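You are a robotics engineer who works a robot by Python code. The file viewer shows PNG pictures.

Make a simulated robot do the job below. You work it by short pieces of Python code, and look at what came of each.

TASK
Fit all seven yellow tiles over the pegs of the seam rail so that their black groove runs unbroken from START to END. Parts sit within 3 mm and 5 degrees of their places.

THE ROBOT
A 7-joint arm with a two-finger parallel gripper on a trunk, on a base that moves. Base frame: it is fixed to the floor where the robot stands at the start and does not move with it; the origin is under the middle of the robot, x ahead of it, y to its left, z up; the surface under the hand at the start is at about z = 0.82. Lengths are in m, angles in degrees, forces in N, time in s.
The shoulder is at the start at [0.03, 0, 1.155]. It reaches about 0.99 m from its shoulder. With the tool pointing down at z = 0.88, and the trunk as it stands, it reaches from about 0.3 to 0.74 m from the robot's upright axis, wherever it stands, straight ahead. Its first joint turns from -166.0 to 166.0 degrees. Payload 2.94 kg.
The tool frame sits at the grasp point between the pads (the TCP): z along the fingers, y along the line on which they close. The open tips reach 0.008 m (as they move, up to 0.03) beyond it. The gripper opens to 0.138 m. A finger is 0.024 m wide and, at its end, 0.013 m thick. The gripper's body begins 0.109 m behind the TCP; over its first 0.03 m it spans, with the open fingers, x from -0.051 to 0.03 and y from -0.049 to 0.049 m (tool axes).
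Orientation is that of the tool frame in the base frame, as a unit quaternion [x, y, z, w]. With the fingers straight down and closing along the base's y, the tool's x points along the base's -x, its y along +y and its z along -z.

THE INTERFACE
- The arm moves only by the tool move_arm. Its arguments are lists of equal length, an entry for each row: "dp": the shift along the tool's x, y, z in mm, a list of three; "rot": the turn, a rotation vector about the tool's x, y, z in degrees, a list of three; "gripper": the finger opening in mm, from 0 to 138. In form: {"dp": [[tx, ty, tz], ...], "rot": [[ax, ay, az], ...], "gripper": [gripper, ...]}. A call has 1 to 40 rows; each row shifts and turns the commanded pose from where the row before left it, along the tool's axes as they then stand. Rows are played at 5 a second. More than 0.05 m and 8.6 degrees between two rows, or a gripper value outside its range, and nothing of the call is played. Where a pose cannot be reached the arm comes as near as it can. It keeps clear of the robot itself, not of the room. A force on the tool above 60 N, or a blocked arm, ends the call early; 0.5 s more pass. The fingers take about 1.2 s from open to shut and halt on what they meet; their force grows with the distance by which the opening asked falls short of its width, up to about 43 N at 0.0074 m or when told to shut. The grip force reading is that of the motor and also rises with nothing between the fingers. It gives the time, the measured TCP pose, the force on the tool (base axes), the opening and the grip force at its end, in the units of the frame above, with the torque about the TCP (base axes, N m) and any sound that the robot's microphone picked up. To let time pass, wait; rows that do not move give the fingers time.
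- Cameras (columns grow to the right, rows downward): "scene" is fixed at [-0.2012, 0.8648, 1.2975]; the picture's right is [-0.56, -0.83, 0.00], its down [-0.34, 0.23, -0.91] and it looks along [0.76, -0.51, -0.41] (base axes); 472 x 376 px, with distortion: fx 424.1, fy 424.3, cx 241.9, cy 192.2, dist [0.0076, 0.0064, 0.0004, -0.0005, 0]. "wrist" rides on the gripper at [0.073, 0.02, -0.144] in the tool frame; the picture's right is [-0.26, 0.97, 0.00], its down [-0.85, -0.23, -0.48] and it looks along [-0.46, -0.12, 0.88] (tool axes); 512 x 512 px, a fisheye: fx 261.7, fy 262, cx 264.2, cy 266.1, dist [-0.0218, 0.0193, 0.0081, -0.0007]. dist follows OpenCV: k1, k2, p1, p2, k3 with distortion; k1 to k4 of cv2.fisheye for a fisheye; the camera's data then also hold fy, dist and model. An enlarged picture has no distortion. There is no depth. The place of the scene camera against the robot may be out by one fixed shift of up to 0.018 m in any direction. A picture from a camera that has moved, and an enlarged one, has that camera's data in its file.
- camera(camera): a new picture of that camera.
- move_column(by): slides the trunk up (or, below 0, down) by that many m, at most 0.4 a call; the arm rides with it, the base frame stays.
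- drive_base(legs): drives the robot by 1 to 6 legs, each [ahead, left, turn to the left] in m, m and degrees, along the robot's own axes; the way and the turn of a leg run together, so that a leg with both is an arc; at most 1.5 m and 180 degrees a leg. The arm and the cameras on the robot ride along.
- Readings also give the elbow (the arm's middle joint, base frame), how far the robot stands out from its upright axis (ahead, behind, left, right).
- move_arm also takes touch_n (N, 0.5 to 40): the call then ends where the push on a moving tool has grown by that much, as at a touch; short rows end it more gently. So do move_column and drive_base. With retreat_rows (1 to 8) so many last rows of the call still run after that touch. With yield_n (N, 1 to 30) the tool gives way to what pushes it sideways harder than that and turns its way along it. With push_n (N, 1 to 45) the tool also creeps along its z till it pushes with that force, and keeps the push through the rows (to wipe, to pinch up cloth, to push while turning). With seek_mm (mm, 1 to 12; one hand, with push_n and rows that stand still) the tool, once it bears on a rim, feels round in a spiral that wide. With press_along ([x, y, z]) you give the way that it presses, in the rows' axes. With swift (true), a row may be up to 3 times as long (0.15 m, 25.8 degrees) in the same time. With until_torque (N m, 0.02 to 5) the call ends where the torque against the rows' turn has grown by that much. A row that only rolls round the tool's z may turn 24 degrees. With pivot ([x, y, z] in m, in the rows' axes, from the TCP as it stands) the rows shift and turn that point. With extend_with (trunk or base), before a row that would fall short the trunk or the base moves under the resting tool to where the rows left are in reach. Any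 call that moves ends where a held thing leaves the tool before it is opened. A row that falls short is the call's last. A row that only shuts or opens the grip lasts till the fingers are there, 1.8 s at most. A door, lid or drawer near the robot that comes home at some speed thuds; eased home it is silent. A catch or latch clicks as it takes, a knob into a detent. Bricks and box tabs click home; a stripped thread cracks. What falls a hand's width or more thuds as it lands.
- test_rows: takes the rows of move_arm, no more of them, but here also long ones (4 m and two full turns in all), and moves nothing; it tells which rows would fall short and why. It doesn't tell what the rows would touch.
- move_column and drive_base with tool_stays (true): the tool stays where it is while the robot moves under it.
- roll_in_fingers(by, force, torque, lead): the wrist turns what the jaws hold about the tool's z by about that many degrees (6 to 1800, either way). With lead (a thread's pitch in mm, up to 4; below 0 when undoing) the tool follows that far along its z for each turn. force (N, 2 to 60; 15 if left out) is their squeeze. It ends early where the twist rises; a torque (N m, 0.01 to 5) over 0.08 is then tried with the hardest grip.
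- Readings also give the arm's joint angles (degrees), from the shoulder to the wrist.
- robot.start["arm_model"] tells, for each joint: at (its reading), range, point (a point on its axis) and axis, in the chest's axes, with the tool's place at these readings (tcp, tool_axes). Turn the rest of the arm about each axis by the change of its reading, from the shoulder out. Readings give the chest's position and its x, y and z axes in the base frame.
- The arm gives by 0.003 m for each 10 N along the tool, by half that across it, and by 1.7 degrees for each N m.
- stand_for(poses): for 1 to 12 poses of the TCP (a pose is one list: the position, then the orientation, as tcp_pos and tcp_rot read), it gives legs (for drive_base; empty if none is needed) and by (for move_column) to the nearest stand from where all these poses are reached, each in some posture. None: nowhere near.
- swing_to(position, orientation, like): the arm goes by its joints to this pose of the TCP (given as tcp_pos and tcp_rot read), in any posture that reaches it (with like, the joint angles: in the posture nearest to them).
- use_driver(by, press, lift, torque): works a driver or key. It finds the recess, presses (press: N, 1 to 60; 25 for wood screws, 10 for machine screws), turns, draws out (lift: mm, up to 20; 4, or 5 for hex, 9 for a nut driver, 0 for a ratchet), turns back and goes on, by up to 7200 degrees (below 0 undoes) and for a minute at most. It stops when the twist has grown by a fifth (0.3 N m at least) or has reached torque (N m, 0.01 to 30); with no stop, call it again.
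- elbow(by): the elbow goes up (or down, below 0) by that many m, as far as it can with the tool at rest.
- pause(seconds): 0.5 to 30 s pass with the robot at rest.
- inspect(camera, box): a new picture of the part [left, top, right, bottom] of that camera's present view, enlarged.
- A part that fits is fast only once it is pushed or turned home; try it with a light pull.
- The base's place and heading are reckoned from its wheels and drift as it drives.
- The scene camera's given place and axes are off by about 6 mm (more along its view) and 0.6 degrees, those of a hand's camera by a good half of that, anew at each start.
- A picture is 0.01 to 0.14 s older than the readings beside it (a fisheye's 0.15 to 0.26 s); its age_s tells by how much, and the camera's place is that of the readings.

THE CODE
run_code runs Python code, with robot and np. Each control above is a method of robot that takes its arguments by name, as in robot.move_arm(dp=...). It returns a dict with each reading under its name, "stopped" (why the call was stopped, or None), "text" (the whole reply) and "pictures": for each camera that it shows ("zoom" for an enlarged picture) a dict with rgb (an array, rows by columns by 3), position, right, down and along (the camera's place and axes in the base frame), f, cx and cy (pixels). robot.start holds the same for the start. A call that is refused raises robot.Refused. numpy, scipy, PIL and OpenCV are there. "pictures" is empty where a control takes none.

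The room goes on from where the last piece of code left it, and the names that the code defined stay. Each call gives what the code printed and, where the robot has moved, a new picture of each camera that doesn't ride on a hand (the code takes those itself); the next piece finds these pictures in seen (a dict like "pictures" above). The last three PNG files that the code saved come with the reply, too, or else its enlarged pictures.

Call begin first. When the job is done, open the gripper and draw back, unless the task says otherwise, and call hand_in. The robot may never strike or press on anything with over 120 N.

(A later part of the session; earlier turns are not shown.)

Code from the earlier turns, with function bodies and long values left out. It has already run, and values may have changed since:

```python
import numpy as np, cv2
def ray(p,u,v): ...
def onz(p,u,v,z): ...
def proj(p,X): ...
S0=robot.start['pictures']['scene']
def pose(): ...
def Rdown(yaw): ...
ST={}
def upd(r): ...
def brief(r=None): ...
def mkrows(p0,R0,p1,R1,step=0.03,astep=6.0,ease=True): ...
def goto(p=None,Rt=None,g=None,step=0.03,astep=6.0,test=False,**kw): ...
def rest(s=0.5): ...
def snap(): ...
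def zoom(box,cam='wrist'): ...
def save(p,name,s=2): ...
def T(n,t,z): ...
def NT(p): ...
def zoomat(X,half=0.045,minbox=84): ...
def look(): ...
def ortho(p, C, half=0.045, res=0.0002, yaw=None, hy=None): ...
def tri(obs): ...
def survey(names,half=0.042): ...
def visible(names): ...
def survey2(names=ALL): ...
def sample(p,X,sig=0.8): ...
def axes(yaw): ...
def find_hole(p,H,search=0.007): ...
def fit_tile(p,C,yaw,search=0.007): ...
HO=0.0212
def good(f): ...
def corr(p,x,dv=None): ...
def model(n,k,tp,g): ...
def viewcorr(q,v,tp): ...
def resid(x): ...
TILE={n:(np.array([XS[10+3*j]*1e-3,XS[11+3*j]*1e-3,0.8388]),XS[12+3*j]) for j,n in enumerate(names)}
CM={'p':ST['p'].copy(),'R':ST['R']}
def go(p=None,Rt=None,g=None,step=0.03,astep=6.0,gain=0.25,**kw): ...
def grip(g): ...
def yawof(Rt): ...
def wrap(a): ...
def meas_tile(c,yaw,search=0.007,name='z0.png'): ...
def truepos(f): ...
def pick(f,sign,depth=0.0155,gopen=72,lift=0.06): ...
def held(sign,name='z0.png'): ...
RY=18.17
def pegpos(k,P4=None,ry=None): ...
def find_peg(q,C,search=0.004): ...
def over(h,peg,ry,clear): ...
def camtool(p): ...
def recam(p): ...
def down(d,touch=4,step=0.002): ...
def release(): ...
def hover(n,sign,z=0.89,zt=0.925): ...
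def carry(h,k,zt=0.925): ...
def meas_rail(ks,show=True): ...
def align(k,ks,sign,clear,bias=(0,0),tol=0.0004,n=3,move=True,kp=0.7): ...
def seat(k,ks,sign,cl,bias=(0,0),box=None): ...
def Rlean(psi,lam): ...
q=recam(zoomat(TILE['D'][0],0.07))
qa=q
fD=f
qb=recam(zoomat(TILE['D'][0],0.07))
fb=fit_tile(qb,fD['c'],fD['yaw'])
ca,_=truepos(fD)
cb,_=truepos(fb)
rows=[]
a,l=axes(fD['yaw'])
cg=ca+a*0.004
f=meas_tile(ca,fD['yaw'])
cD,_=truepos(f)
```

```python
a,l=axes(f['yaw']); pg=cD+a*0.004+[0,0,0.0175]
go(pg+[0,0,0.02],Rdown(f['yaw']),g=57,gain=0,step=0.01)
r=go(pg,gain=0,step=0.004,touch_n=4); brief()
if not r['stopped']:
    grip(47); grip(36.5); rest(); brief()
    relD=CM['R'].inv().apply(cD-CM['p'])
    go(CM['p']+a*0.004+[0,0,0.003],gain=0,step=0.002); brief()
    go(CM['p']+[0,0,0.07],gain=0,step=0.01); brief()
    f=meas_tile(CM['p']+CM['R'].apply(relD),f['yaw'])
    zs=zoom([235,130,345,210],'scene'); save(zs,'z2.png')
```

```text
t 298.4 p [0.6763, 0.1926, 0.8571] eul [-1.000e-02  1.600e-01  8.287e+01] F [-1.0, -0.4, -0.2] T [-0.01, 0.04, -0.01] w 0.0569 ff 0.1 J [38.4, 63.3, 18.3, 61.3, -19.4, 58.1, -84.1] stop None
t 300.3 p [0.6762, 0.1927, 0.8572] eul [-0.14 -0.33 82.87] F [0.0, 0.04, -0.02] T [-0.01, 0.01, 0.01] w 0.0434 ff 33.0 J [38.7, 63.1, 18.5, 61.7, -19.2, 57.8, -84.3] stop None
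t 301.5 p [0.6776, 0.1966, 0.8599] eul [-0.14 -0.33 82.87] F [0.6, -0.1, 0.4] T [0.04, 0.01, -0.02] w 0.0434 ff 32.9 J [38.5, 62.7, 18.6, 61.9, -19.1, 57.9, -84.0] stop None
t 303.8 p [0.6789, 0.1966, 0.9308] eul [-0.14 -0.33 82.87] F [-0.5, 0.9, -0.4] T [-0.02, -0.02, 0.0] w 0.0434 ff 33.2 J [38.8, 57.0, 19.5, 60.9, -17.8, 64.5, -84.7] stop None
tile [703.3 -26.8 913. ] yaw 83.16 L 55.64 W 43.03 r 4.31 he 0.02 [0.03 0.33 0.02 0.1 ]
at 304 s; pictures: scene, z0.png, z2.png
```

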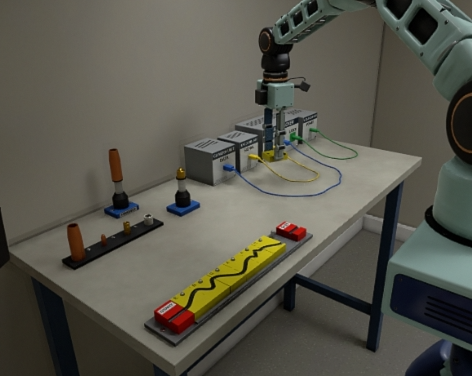

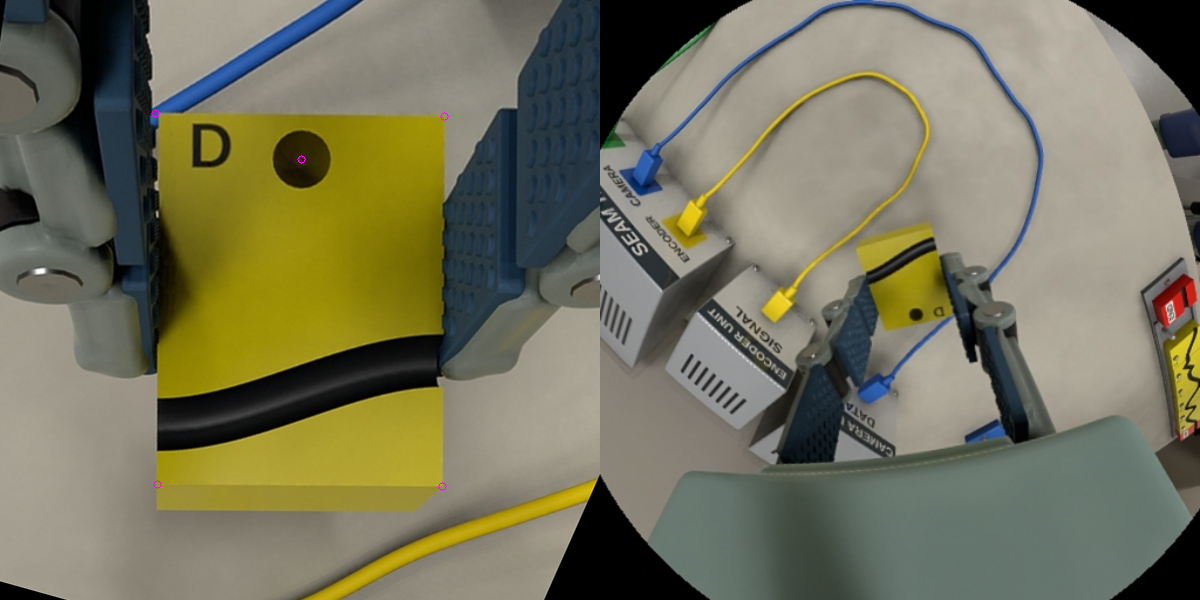

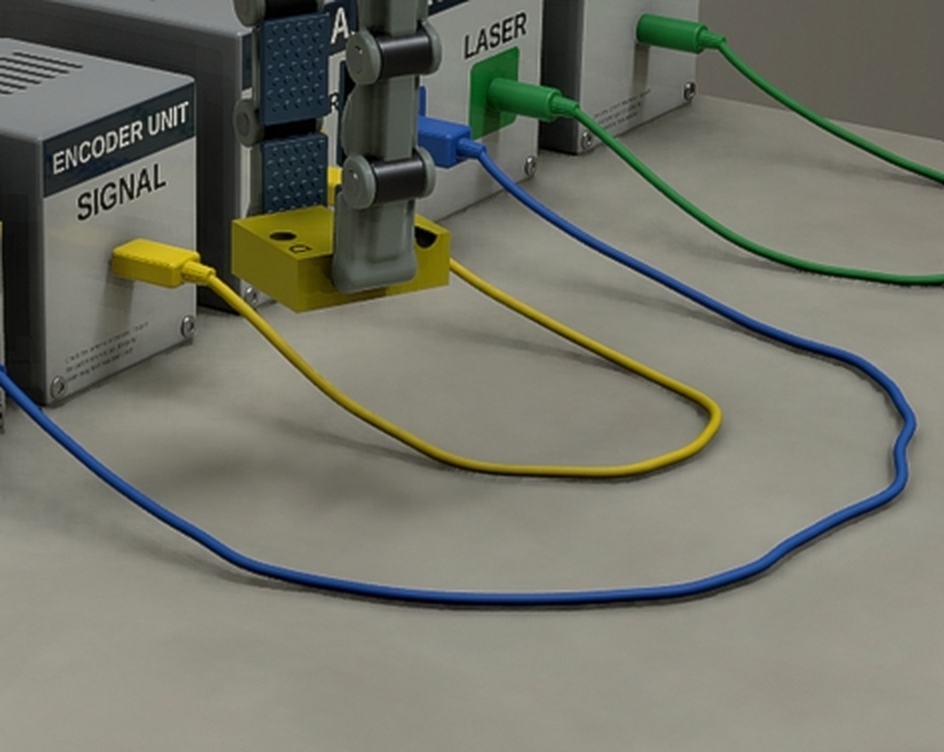

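```python
go(T(0.62,0.08,0.93),Rdown(55),step=0.02); go(T(0.62,0.19,0.92),Rdown(25),step=0.02)
go(T(0.62,0.19,0.867),step=0.012); brief()
s=down(0.018,touch=4)
if s:
    cC=CM['p']+CM['R'].apply(relD); cC[2]=0.8388; TILE['D']=(cC,25.0)
    grip(47); grip(60); go(CM['p']+[0,0,0.025],gain=0,step=0.008); go(CM['p']+[0,0,0.045],g=80)
    f=hover('D',-1)
    ok=good(f) and pick(f,-1,depth=0.017)
    if ok:
        h=held(-1); carry(h,7)
        h,m,cl=align(7,[3,4,5,6],-1,0.002,bias=(0,0),n=2,tol=0.0005); save(m['im'],'z1.png',1.5)
```

```text
t 310.3 p [0.5306, 0.3724, 0.8678] eul [ 0.14  0.09 25.07] F [-0.2, 0.4, -0.6] T [-0.04, 0.0, -0.03] w 0.0434 ff 33.4 J [16.5, 40.6, 5.9, 104.3, -6.4, 35.5, -13.6] stop None
STOPPED stopped in row 8: the force on the tool changed by as much as was asked; the commanded pose now lies on the row's line, as far along as the tool got
t 312.5 p [0.5315, 0.3713, 0.8571] eul [ 1.100e-01 -2.000e-02  2.507e+01] F [0.5, -0.1, 1.8] T [0.0, -0.04, 0.0] w 0.0434 ff 33.5 J [16.4, 41.8, 5.7, 104.2, -6.6, 34.3, -13.5] stop stopped in row 8: the force on the tool changed by as much as was asked; the commanded pose now lies on the row's line, as far along as the tool got
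t 313.5 p [0.5315, 0.3713, 0.8572] eul [ 1.100e-01 -2.000e-02  2.507e+01] F [-0.04, -0.05, 0.67] T [-0.01, -0.02, -0.02] w 0.0434 ff 33.1 J [16.4, 41.8, 5.7, 104.2, -6.6, 34.3, -13.5] stop None
t 322.8 p [0.5272, 0.3707, 0.8909] eul [-6.000e-02  1.000e-01 -6.493e+01] F [0.5, -0.9, 0.2] T [0.0, 0.0, -0.02] w 0.0804 ff 0.2 J [0.9, 38.1, -14.2, 105.3, 14.4, 38.3, 59.6] stop None
tile [616.6 189.8 838.8] yaw 24.94 L 55.77 W 43.13 r 4.33 he 0.02 [0.02 0.03 0.02 0.02]
top [616.6 189.7 838.6]
t 325.6 p [0.5296, 0.3704, 0.8558] eul [ 1.000e-01  6.000e-02 -6.484e+01] F [0.2, -0.7, 0.0] T [-0.01, -0.02, 0.01] w 0.0723 ff 0.1 J [2.0, 42.5, -12.9, 104.7, 15.7, 34.5, 58.6] stop None
t 327.9 p [0.5296, 0.3702, 0.8556] eul [ 1.000e-01  6.000e-02 -6.484e+01] F [-0.23, 0.32, 0.38] T [0.03, 0.0, 0.0] w 0.0559 ff 33.6 J [2.0, 42.5, -12.9, 104.7, 15.7, 34.5, 58.6] stop None
t 329.7 p [0.5273, 0.3713, 0.9158] eul [ 1.000e-01  6.000e-02 -6.484e+01] F [0.1, 0.9, -1.0] T [-0.04, -0.02, 0.01] w 0.0559 ff 33.5 J [0.0, 35.5, -15.3, 104.8, 13.6, 41.4, 60.3] stop None
tile [616.4 189.9 897.9] yaw 24.92 L 56.49 W 43.65 r 4.38 he 0.03 [0.04 0.03 0.02 0.03]
in hand c [ 1.01  0.06 15.92] H [ 1.01 21.21 15.92] dyaw 89.99
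t 333.4 p [0.3983, 0.3854, 0.8886] eul [ 2.500e-01  4.000e-02 -7.161e+01] F [0.0, 0.6, -0.9] T [-0.01, 0.01, -0.01] w 0.0559 ff 33.8 J [-6.7, 25.8, -15.9, 130.5, 16.2, 25.2, 67.5] stop None
tile [498.1 243.9 871.9] yaw 18.24 L 56.47 W 43.71 r 4.39 he 0.01 [0.04 0.02 0.02 0.04]
in hand c [ 1.02  0.1  15.85] H [ 1.04 21.21 15.88] dyaw 90.00
rail p4 [519.97 378.84 850.67] yaw 18.14 pitch 0.04 res [0.02 0.05 0.14 0.06]
>> hole err n,t [0.87 2.25] yaw -0.10 bottom above peg top 6.6
tile [498.9 246.2 867.3] yaw 18.14 L 56.48 W 43.74 r 4.39 he 0.01 [0.03 0.02 0.02 0.03]
in hand c [ 1.04  0.08 15.79] H [ 1.07 21.2  15.79] dyaw 90.00
rail p4 [519.06 378.15 849.83] yaw 18.54 pitch 0.16 res [0.03 0.04 0.02 0.03]
>> hole err n,t [ 0.01 -0.71] yaw 0.39 bottom above peg top 3.2
tile [499.  245.5 867.3] yaw 18.45 L 56.54 W 43.77 r 4.40 he 0.00 [0.03 0.02 0.02 0.03]
in hand c [ 1.05  0.15 15.63] H [ 1.09 21.26 15.63] dyaw 90.04
rail p4 [519.4  377.66 849.08] yaw 18.40 pitch -0.56 res [0.08 0.23 0.08 0.03]
>> hole err n,t [-0.04 -0.73] yaw -0.06 bottom above peg top 2.5
at 336 s; pictures: scene, z0.png, z1.png
```

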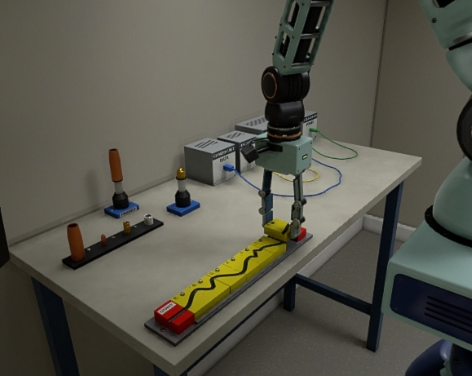

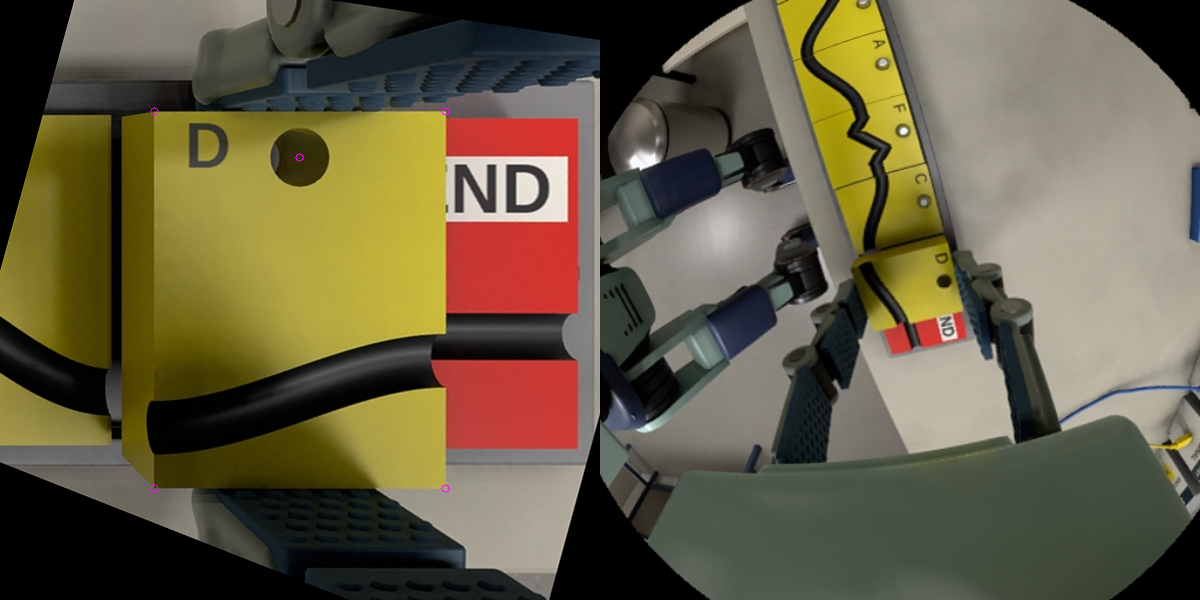

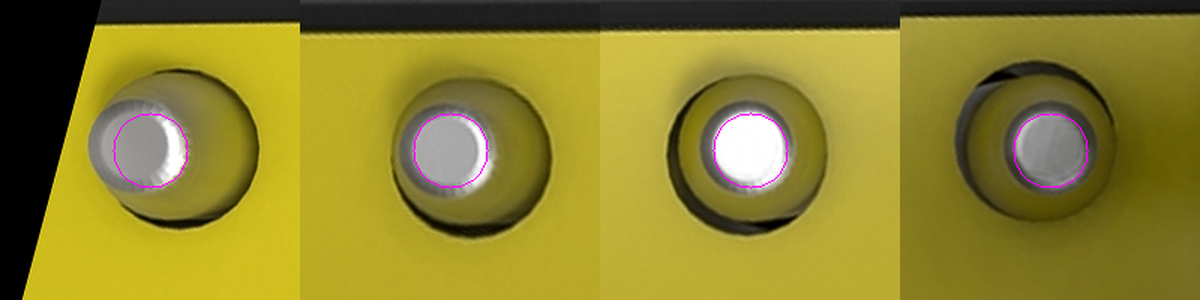

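```python
ST['hz']=0.0158
go(CM['p']+T(0,-0.0003,0),gain=0)
h,m,cl=seat(7,[3,4,5,6],-1,cl,bias=(0,0.0001))
```

```text
t 337.4 p [0.3989, 0.3859, 0.8802] eul [  0.13  -0.19 -71.61] F [-0.4, 0.0, 0.7] T [0.01, -0.04, 0.02] w 0.0559 ff 33.6 J [-6.5, 27.2, -15.1, 130.4, 17.0, 23.9, 67.3] stop None
t 337.9 p [0.399, 0.3858, 0.8803] eul [  0.13  -0.19 -71.61] F [0.01, 0.11, -0.52] T [0.04, -0.02, 0.0] w 0.0559 ff 33.5 J [-6.5, 27.2, -15.2, 130.4, 17.0, 23.9, 67.3] stop None
tile [499.2 246.1 864.7] yaw 18.45 L 55.82 W 43.21 r 4.33 he 0.02 [0.03 0.02 0.02 0.03]
in hand c [ 1.04  0.09 15.8 ] H [ 1.07 21.2  15.8 ] dyaw 90.04
rail p4 [519.1  377.92 849.86] yaw 18.28 pitch -0.22 res [0.03 0.1  0.1  0.03]
>> hole err n,t [-0.54 -0.04] yaw -0.17 bottom above peg top -2.2
STOPPED stopped in row 13: the force on the tool changed by as much as was asked; the commanded pose now lies on the row's line, as far along as the tool got
t 341.5 p [0.3989, 0.387, 0.8619] eul [  0.13  -0.19 -71.61] F [1.1, 0.6, -0.1] T [0.01, 0.03, 0.0] w 0.0559 ff 33.3 J [-4.9, 29.9, -13.4, 130.4, 18.5, 21.2, 65.8] stop stopped in row 13: the force on the tool changed by as much as was asked; the commanded pose now lies on the row's line, as far along as the tool got
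t 342.5 p [0.3988, 0.387, 0.8619] eul [  0.13  -0.19 -71.61] F [0.5, 0.31, 0.22] T [0.02, 0.03, 0.04] w 0.0559 ff 33.8 J [-4.9, 29.9, -13.4, 130.4, 18.5, 21.2, 65.8] stop None
tile [499.2 246.7 846.1] yaw 18.54 L 55.90 W 44.60 r 4.44 he 0.03 [0.03 0.72 0.03 0.03]
in hand c [ 2.66  0.42 13.47] H [ 2.06 21.37 13.47] dyaw 90.12
rail p4 [519.05 378.28 845.08] yaw 18.86 pitch -3.72 res [0.28 1.96 0.29 0.21]
>> hole err n,t [ 0.58 -0.49] yaw 0.32 bottom above peg top -21.7
at 343 s; pictures: scene, z0.png, z1.png
```

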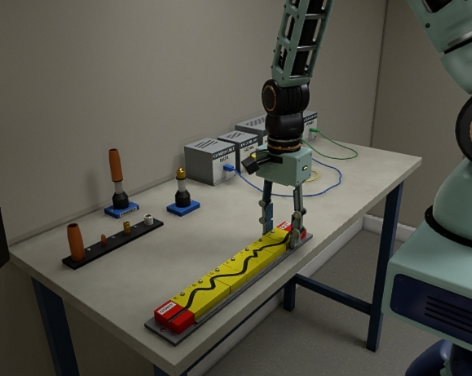

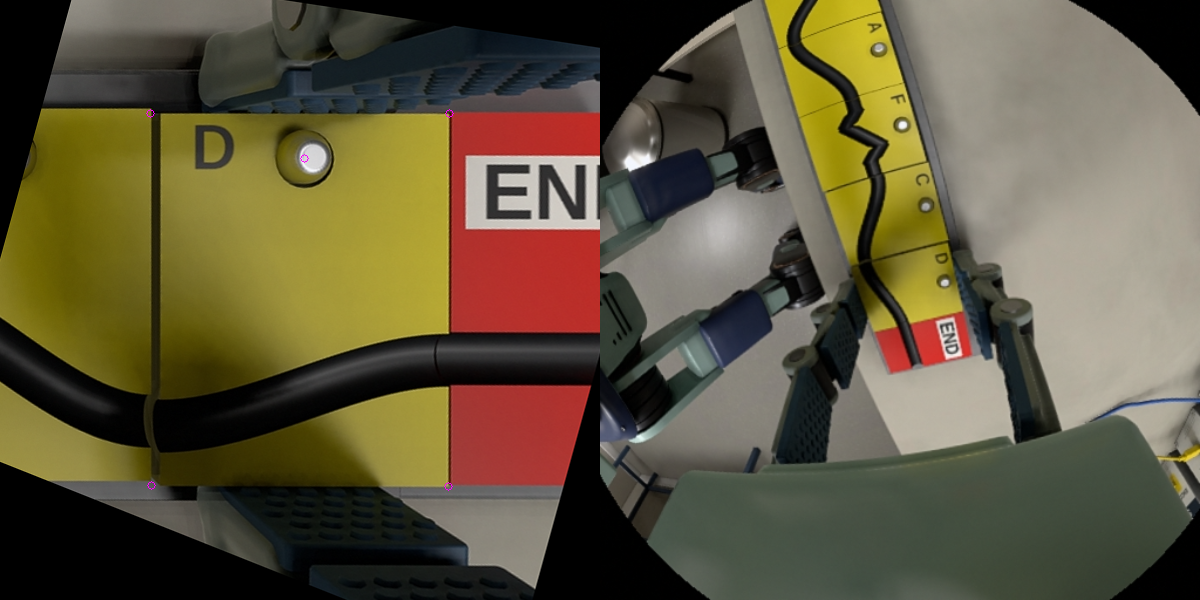

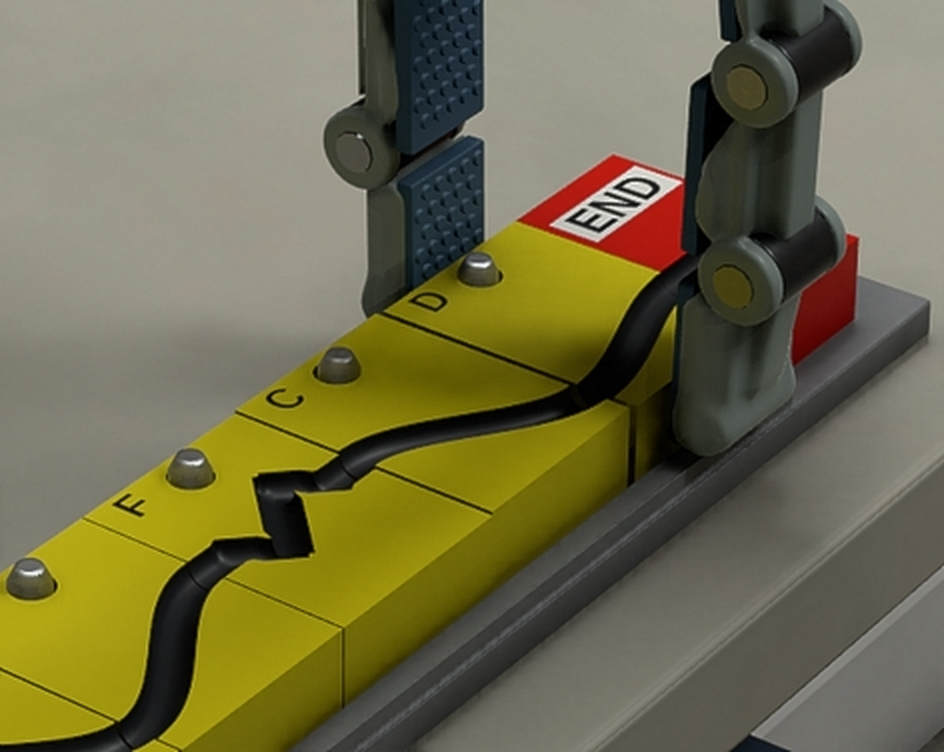

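```python
release()
go(T(0.57,0.33,0.98),Rdown(-25)); go(T(0.585,0.376,0.98),Rdown(18),g=138); look()
Cz=T(0.498,0.3766,0.8465)
parts=[]
for dt in (0.1,-0.1):
    q=recam(zoomat(Cz+T(0,dt,0),0.105)); parts.append(ortho(q,Cz+T(0,dt,0),0.10,0.00027,yaw=18.25,hy=0.045))
save(np.hstack(parts),'z0.png',1)
zs=zoom([140,205,320,350],'scene'); save(zs,'z1.png')
for k,n in enumerate('EBGAFCD',1):
    c0=pegpos(k)-axes(RY)[0]*HO; c0[2]=0.8465
    q=recam(zoomat(c0,0.035))
    save_=ortho(q,c0,0.034,0.0003,yaw=18.25)
    parts.append(save_)
save(np.hstack(parts[2:]),'z2.png',1)
```

```text
t 346.3 p [0.3986, 0.3879, 0.9249] eul [  0.23  -0.12 -71.61] F [-0.3, 0.4, 0.1] T [-0.01, -0.04, -0.01] w 0.0802 ff 0.1 J [-10.2, 20.6, -19.3, 129.8, 13.0, 31.0, 70.9] stop None
at 352 s; pictures: scene, z0.png, z1.png, z2.png
```

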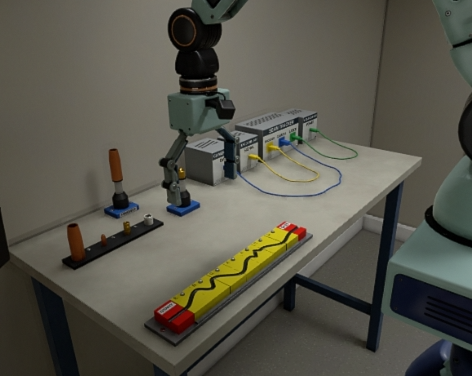

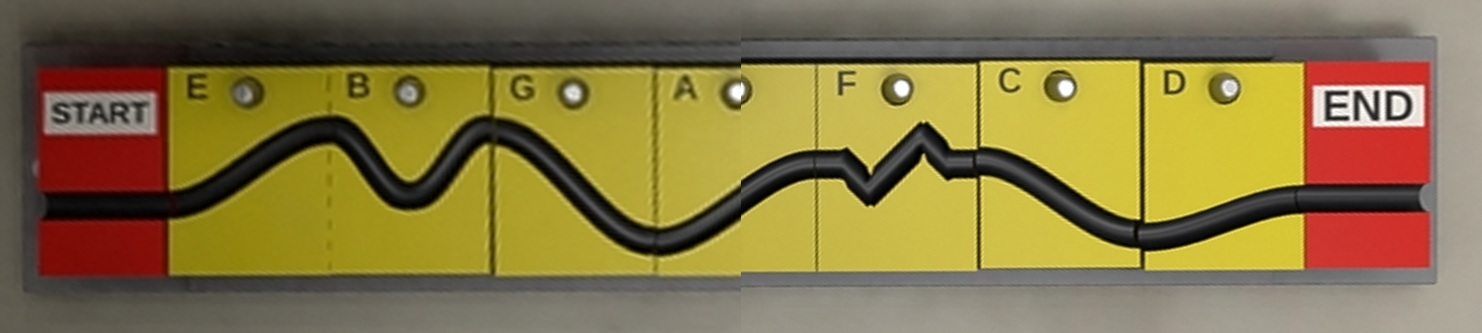

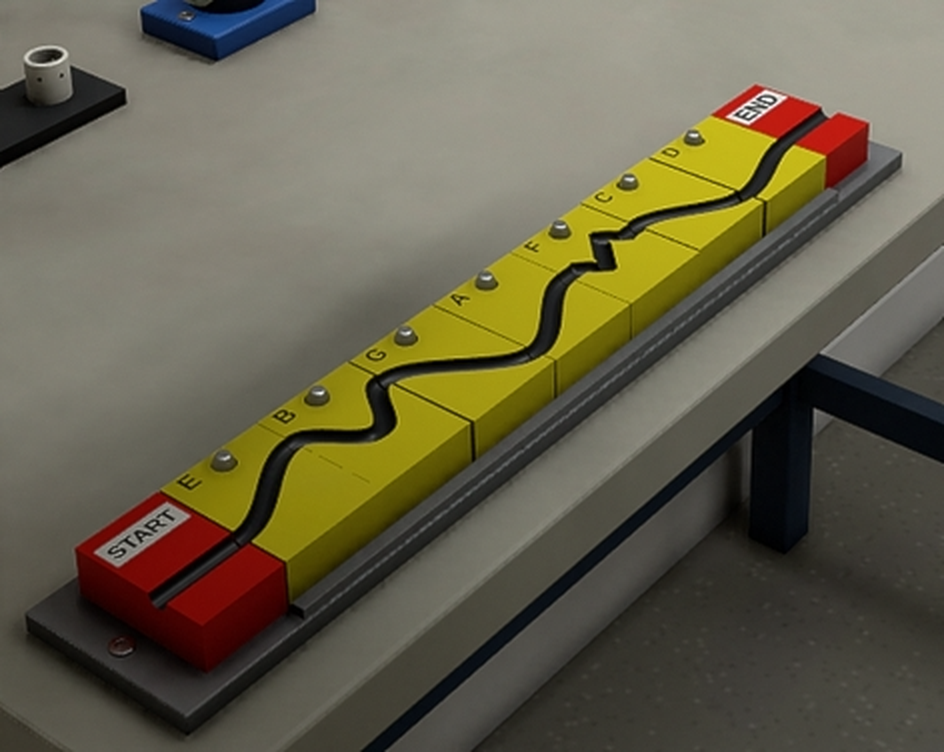

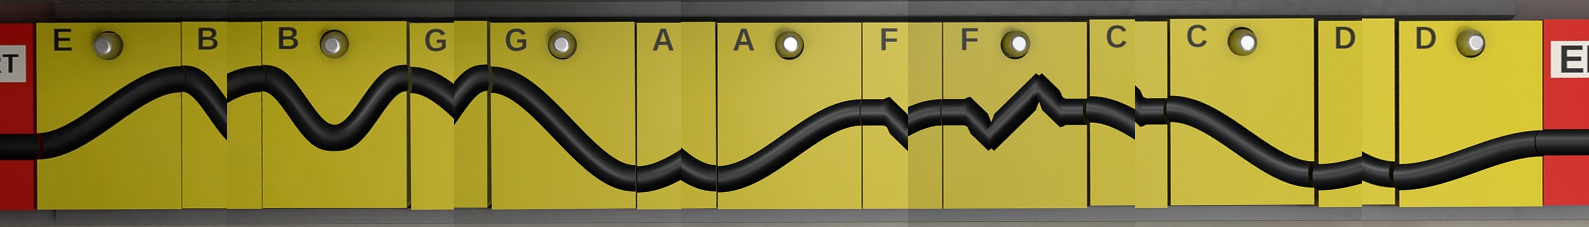

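```python
go(T(0.50,0.10,1.10),Rdown(18),g=138); rest(1.0); brief()
S1=robot.camera(camera='scene')['pictures']['scene']
save(np.hstack([S0['rgb'][90:360,30:400],S1['rgb'][90:360,30:400]]),'z0.png',2)
```

```text
t 355.8 p [0.4448, 0.2509, 1.1015] eul [-0.11  0.02 17.83] F [0.06, 0.23, -0.25] T [-0.01, 0.01, 0.01] w 0.138 ff 0.1 J [17.6, 7.5, -10.8, 110.6, 1.5, 62.0, -28.6] stop None
at 356 s; pictures: scene, z0.png
```

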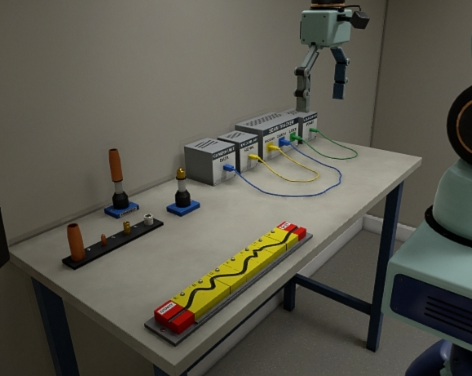

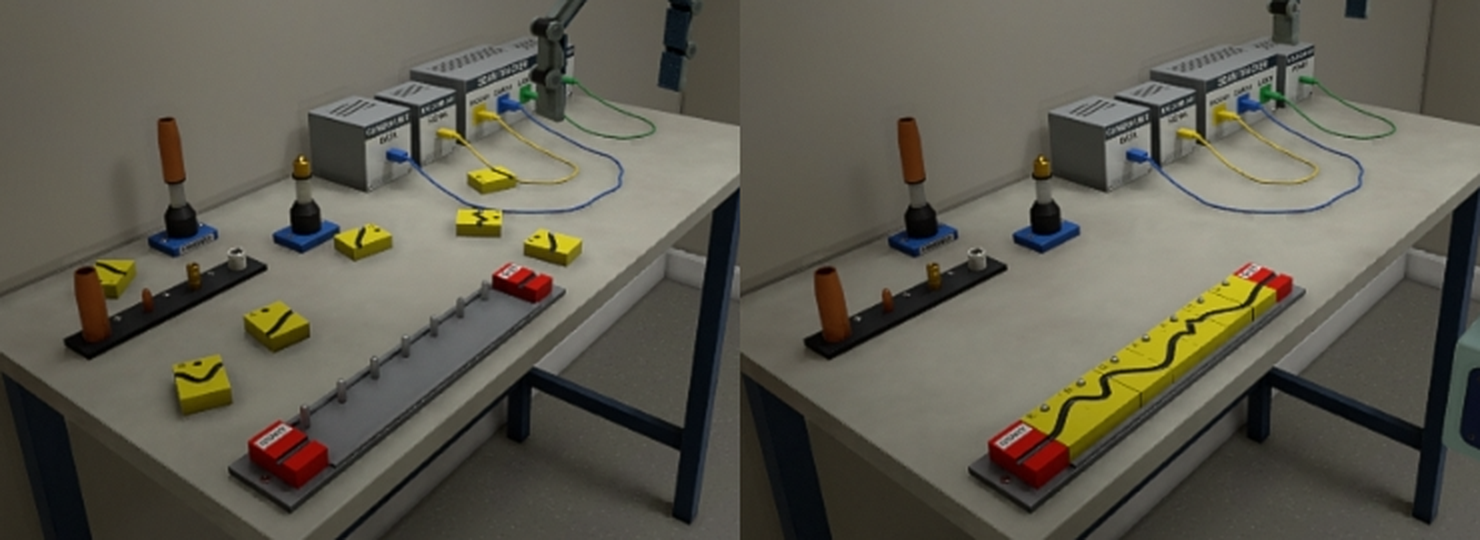

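Request:
hand_in()

```text
Handed in.
```

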